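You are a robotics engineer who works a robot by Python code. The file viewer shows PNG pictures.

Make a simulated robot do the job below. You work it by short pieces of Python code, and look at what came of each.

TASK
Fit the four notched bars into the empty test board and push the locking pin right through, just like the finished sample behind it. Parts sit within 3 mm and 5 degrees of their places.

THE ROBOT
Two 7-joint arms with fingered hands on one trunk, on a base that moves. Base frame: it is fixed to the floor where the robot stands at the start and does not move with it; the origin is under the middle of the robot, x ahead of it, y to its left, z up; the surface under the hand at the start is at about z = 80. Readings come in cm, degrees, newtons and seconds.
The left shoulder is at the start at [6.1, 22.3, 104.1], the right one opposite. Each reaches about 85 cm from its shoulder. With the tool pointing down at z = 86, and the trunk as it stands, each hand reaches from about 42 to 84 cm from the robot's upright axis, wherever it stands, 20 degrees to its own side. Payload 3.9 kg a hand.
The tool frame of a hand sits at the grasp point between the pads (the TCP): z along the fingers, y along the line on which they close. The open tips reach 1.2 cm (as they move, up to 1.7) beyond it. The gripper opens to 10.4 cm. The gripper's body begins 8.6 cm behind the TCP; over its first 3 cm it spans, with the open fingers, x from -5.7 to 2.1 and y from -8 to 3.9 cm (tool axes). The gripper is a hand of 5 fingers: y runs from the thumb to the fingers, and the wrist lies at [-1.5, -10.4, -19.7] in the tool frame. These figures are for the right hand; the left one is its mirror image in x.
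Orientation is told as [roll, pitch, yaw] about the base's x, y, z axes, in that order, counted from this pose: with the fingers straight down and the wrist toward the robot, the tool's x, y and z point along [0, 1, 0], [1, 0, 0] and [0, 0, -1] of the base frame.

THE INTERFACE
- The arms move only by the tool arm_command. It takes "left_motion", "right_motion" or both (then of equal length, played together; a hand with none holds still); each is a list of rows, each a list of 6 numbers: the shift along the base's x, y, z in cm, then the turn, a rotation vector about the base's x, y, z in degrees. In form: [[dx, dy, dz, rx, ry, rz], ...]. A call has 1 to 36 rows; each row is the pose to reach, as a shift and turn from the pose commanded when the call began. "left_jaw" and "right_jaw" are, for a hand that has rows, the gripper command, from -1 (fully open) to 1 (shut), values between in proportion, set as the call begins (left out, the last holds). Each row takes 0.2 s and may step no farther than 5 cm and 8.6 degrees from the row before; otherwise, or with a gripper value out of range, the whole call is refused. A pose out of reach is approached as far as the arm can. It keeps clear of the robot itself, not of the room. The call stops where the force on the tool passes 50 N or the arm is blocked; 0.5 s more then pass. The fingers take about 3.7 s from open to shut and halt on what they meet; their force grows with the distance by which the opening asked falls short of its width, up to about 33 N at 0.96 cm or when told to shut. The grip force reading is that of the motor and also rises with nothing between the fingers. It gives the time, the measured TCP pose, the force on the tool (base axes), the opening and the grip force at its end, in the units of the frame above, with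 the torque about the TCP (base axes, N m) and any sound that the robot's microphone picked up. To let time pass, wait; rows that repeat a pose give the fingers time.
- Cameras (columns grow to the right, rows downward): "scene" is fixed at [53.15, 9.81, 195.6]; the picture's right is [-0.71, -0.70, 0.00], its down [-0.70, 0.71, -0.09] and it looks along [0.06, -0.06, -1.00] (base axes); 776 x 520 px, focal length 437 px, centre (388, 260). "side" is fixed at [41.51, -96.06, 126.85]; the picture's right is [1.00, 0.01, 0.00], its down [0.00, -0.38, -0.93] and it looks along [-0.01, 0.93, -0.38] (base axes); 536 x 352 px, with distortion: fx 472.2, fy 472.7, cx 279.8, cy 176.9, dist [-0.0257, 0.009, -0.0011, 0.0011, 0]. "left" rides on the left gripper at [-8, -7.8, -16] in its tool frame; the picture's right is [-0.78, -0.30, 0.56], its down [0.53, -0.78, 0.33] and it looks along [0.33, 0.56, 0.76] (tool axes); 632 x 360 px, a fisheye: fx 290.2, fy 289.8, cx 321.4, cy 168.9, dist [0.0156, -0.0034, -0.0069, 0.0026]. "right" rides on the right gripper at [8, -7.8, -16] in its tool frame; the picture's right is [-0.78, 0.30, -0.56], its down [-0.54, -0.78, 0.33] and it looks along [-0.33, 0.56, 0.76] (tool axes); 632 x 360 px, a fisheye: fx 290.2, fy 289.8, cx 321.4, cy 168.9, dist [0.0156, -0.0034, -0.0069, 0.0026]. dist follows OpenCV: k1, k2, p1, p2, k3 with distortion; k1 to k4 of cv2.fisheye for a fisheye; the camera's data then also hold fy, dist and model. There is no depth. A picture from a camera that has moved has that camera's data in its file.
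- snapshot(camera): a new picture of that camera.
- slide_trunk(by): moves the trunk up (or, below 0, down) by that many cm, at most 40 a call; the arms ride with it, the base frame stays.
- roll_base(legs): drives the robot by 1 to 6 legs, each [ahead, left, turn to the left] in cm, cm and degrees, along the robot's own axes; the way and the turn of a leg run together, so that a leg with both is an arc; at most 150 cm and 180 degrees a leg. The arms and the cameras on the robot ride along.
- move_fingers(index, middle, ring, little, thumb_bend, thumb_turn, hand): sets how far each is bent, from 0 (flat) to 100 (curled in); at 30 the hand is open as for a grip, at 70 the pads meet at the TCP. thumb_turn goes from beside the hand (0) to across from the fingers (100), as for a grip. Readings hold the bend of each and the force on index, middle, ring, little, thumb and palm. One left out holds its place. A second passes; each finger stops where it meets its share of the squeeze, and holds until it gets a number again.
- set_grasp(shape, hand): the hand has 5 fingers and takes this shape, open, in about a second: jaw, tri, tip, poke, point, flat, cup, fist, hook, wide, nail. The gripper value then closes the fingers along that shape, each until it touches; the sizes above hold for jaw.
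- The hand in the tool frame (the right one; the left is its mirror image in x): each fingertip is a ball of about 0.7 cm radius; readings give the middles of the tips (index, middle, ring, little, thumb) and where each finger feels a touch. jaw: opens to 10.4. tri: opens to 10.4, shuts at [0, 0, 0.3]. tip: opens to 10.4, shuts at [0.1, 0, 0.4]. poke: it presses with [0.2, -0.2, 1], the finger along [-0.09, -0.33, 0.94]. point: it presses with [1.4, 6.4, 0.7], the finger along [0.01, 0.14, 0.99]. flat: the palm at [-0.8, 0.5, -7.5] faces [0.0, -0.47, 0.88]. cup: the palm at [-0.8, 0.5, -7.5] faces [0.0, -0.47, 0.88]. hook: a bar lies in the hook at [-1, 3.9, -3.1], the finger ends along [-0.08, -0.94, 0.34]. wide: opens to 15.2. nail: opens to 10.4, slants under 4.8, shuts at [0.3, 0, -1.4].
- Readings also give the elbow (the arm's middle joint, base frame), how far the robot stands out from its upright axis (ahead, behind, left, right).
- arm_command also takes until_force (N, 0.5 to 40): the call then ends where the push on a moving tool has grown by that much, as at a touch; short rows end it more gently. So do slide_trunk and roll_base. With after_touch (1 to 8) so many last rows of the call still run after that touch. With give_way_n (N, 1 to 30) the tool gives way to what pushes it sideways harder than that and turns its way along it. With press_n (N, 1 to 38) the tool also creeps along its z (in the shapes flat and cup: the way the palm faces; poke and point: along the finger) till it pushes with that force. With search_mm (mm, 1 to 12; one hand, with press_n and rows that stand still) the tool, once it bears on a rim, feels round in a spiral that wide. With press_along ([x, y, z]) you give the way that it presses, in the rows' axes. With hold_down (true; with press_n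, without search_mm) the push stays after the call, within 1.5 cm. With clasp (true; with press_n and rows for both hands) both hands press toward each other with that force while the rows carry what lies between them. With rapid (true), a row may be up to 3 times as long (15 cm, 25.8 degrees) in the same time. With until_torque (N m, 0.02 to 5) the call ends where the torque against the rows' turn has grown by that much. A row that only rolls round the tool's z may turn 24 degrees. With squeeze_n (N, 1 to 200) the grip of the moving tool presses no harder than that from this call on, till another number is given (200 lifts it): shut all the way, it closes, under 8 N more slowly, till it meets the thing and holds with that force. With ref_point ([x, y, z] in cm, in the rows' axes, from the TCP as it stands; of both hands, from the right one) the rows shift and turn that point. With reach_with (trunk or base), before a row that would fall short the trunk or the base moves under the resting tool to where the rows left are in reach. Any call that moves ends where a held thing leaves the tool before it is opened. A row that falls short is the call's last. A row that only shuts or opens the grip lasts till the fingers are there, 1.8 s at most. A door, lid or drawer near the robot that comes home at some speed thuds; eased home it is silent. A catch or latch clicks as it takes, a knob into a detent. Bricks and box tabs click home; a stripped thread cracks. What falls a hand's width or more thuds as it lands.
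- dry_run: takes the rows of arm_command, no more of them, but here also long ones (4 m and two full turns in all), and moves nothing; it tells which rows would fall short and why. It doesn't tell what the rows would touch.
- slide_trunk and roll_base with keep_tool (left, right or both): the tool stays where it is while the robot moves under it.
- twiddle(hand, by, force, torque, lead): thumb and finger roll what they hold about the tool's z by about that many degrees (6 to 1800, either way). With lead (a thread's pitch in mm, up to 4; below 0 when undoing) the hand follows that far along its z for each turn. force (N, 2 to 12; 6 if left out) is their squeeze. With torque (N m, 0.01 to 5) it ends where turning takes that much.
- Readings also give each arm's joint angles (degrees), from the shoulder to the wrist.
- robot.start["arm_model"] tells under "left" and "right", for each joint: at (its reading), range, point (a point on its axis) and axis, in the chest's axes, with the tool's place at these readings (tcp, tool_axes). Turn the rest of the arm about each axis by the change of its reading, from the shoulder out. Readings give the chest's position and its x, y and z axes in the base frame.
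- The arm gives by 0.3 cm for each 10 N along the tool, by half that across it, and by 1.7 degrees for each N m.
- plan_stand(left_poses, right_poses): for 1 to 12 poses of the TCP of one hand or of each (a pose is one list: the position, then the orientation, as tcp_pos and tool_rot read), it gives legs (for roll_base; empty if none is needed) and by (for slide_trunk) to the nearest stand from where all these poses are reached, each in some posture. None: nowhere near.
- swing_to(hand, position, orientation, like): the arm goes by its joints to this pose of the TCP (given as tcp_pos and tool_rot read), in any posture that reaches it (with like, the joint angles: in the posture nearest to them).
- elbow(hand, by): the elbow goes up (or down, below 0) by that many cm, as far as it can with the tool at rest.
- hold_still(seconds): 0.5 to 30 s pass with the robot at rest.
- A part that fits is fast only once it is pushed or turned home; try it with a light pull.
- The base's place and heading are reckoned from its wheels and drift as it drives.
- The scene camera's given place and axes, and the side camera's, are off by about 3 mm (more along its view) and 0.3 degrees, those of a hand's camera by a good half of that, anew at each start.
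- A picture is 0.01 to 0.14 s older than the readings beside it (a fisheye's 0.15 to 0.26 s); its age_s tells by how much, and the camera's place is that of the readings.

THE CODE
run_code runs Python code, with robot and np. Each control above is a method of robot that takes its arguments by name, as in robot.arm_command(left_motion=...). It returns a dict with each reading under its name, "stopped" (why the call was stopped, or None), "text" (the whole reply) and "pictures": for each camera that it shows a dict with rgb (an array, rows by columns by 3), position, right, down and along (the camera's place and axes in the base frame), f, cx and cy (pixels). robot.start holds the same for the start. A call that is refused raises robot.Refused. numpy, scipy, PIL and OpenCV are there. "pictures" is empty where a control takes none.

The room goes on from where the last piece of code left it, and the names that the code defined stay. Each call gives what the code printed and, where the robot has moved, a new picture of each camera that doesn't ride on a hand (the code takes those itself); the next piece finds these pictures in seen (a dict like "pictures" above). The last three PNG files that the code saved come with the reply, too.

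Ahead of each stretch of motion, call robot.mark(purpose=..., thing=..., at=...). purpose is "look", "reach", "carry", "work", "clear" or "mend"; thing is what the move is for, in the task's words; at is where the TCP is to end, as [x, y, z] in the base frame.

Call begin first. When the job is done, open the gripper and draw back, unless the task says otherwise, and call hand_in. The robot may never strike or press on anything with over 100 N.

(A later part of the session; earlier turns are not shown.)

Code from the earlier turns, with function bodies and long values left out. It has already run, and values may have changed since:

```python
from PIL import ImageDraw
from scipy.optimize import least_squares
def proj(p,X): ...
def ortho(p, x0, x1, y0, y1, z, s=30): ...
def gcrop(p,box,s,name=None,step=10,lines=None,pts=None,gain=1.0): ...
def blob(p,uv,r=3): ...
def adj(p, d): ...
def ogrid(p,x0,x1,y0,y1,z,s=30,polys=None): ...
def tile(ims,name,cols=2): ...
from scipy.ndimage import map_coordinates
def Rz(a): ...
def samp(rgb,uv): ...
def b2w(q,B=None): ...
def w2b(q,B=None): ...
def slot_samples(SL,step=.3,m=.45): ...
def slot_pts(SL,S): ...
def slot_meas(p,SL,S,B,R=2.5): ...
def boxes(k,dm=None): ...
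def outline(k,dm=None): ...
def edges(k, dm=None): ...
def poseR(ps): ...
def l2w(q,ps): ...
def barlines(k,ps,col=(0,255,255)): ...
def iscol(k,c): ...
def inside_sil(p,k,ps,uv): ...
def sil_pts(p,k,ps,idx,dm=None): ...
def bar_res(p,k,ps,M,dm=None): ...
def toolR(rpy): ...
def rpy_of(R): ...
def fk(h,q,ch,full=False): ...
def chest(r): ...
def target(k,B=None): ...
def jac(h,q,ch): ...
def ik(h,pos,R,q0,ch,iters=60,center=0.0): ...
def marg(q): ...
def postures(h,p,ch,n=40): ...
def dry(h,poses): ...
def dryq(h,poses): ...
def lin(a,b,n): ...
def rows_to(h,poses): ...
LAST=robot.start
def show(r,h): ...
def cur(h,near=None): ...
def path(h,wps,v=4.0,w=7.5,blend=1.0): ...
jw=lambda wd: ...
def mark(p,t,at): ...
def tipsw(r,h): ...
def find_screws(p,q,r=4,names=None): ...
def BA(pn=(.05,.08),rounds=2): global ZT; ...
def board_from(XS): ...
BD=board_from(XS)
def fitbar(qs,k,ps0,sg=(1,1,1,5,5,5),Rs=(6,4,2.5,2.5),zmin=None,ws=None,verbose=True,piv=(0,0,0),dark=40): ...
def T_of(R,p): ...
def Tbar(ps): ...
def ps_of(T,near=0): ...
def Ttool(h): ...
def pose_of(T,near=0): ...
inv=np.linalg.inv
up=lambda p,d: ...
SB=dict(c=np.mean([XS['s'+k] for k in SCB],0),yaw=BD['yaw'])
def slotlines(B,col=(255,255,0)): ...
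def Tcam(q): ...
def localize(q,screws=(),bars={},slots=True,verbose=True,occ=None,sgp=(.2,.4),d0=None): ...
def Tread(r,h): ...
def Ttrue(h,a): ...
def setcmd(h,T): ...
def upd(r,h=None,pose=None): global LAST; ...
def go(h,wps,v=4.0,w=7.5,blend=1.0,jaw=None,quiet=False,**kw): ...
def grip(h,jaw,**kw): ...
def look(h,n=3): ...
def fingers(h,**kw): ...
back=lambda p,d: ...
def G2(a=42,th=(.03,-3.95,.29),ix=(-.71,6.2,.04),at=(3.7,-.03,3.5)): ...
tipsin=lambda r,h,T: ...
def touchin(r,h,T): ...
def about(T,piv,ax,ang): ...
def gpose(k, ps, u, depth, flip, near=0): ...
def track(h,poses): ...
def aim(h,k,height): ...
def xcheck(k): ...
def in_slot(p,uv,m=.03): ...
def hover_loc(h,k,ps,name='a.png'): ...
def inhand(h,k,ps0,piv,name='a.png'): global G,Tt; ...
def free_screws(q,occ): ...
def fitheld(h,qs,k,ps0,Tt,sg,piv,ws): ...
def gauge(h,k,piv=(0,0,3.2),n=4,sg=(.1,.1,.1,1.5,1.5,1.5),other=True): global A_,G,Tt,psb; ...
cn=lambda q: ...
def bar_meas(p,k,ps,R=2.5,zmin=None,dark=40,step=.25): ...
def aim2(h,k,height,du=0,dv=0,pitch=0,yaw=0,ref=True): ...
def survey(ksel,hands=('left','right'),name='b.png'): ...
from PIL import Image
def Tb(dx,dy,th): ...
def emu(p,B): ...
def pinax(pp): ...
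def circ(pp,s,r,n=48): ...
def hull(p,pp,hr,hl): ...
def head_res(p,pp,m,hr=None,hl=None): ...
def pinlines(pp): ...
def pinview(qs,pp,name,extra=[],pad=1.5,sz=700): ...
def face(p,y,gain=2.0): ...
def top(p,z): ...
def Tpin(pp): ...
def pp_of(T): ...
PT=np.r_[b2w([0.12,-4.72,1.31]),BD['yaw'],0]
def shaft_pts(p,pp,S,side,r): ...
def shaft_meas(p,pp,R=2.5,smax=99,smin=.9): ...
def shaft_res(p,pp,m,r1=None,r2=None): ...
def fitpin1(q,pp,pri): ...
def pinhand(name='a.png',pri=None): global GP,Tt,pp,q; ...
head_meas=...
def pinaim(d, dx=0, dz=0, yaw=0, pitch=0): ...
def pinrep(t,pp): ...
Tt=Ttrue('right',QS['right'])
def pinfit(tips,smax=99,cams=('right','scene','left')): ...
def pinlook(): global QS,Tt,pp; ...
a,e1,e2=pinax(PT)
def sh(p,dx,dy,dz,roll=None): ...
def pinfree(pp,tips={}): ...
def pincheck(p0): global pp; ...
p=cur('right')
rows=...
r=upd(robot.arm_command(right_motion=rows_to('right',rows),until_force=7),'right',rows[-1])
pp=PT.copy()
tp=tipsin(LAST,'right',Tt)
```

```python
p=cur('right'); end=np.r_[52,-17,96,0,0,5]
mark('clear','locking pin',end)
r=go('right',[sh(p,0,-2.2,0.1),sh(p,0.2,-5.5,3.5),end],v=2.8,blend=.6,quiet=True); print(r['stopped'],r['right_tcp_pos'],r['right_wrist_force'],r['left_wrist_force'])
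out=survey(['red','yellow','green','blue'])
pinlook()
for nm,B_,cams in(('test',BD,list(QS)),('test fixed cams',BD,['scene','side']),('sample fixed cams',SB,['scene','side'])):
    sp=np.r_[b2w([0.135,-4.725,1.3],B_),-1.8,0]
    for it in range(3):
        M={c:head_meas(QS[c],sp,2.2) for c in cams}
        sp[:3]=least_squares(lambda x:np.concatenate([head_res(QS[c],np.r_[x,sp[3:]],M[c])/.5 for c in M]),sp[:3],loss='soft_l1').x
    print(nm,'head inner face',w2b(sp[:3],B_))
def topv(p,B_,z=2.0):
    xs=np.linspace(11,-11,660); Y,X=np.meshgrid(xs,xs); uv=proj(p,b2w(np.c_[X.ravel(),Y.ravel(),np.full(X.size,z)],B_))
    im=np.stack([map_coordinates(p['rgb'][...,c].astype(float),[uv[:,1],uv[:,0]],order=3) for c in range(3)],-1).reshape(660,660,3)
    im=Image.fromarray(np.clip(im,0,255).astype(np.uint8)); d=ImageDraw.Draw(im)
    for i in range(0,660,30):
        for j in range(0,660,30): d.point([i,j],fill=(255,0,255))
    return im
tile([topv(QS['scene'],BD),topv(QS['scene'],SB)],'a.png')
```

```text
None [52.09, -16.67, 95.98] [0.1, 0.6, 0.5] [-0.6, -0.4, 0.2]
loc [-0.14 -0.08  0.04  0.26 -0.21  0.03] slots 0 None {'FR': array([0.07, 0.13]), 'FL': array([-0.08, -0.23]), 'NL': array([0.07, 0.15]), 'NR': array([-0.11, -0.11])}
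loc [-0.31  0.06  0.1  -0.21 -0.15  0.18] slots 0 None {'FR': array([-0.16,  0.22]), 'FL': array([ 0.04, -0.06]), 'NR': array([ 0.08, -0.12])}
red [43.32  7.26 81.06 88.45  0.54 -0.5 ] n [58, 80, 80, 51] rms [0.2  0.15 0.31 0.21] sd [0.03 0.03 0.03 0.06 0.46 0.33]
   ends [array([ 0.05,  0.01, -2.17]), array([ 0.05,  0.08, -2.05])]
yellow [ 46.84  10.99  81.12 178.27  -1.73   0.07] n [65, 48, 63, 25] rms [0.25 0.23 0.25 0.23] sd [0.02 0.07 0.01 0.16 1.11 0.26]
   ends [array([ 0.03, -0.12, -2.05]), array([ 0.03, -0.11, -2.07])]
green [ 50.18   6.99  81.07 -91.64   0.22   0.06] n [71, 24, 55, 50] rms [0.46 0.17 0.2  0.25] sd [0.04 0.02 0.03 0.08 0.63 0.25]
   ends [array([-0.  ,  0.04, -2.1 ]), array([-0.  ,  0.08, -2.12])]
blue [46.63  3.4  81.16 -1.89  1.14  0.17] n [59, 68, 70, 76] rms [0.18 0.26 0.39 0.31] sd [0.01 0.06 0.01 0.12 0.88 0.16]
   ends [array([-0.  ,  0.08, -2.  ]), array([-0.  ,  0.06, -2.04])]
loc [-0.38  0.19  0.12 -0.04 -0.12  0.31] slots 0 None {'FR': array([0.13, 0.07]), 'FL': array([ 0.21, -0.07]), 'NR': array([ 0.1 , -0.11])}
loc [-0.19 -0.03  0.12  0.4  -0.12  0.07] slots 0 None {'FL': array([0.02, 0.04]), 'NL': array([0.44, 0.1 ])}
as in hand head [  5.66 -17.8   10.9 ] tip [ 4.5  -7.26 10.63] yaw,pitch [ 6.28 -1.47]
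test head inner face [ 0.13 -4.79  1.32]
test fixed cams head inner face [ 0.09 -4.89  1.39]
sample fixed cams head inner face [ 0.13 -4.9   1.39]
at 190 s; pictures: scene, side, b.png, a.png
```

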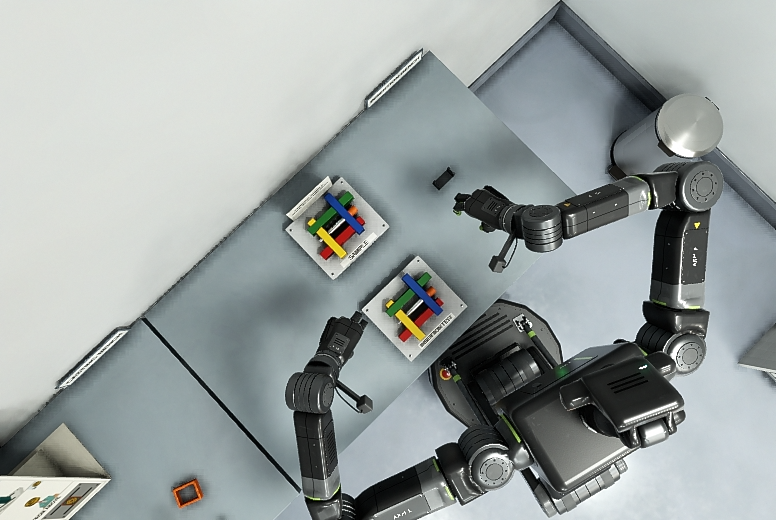

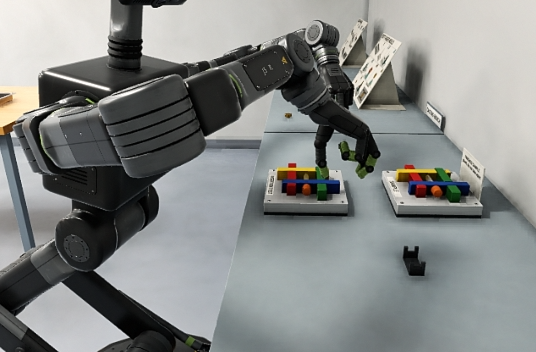

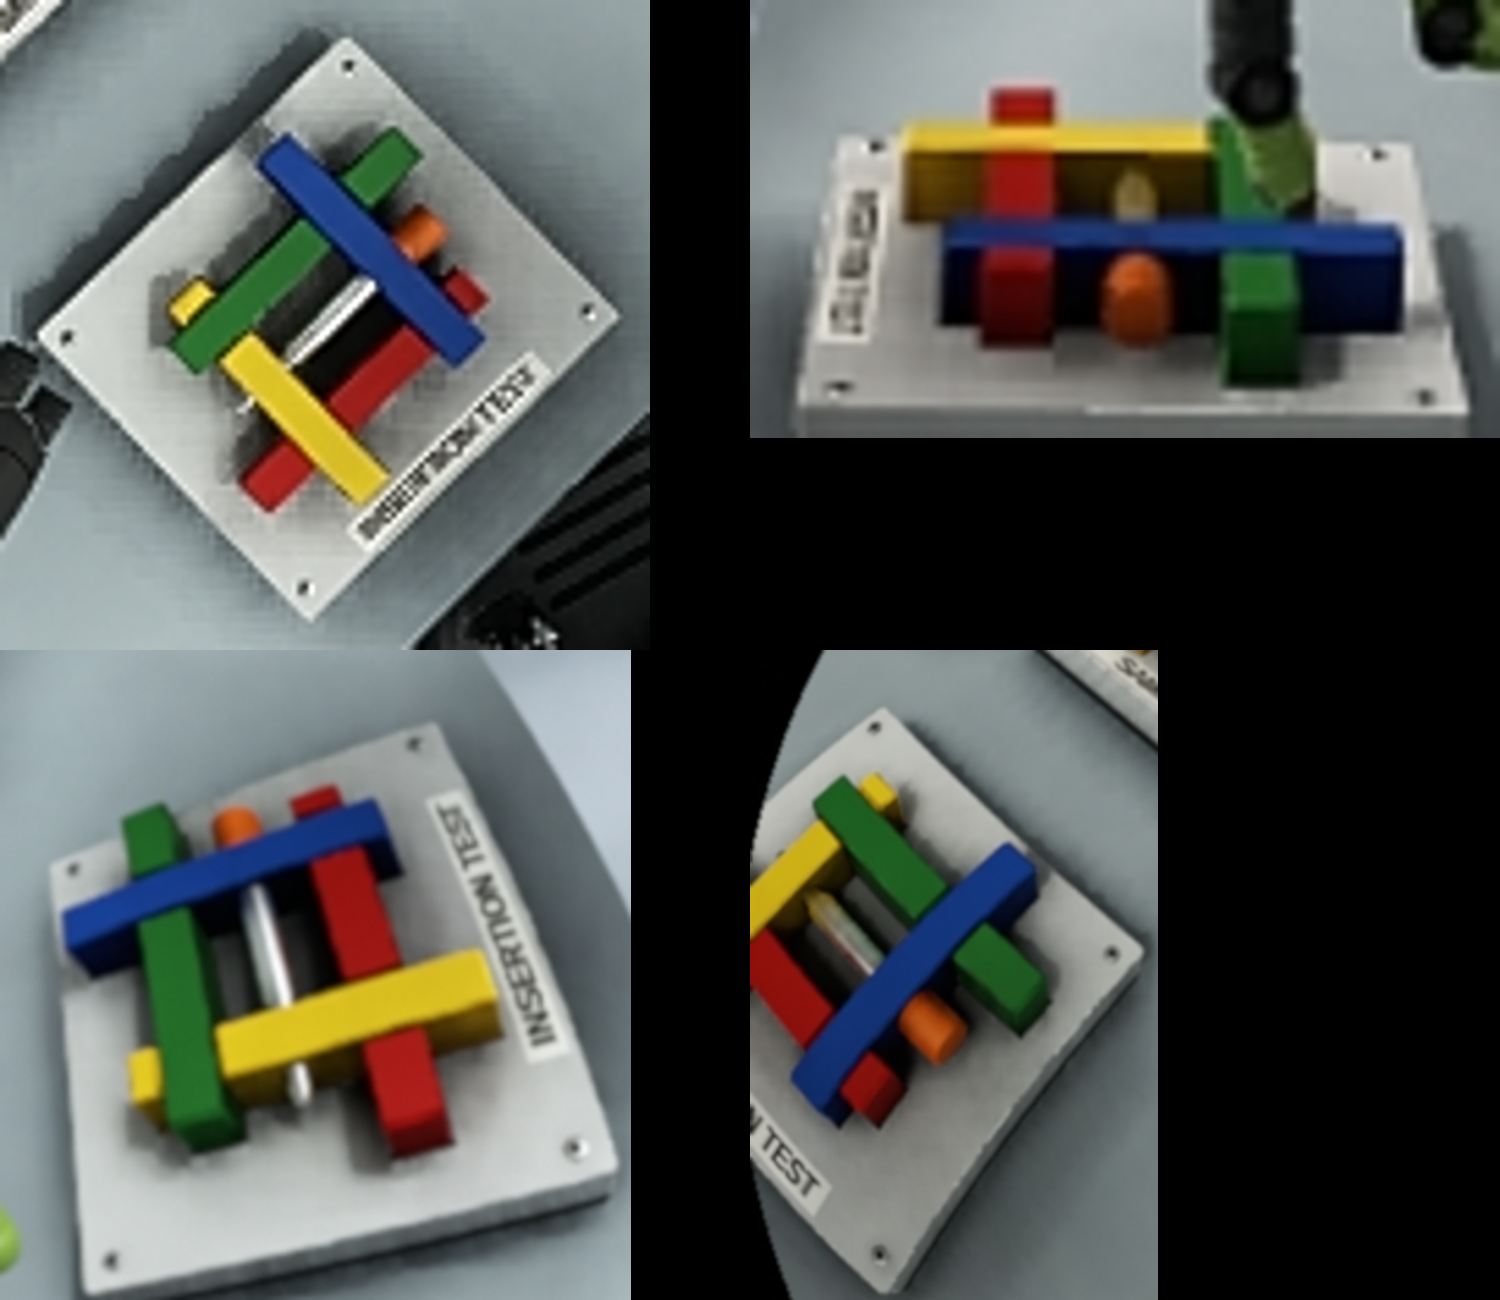

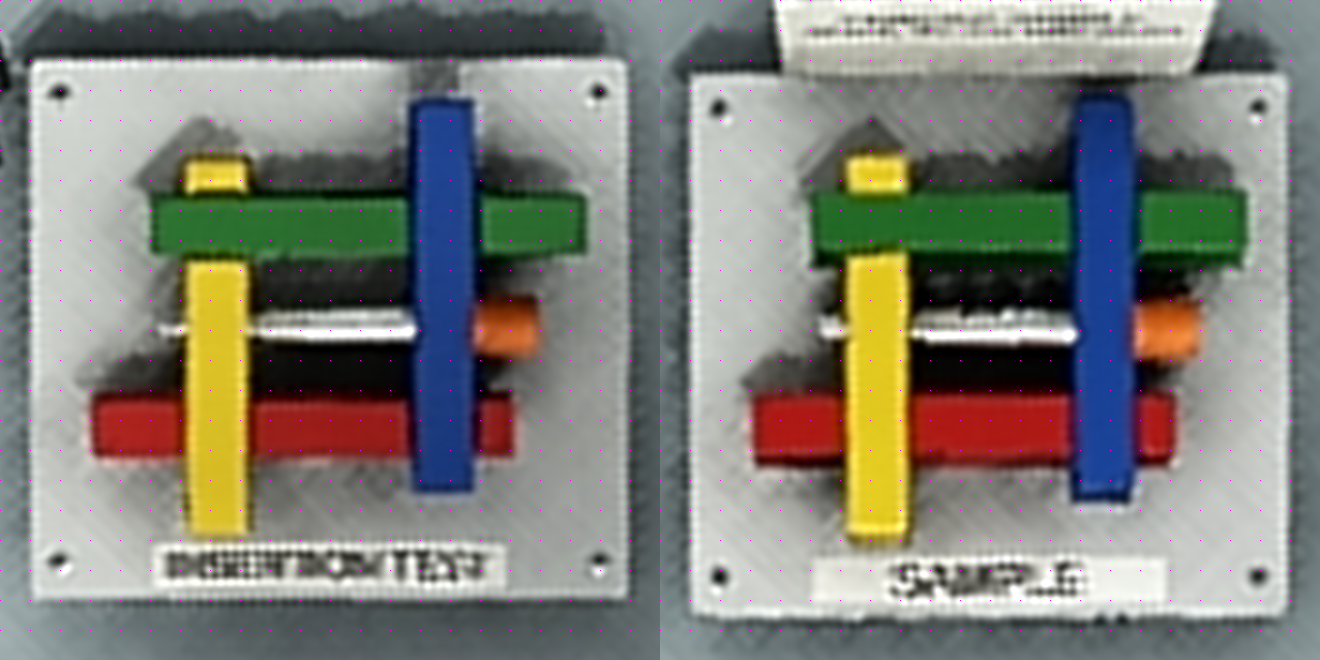

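Request:
hand_in()

```text
Handed in.
```

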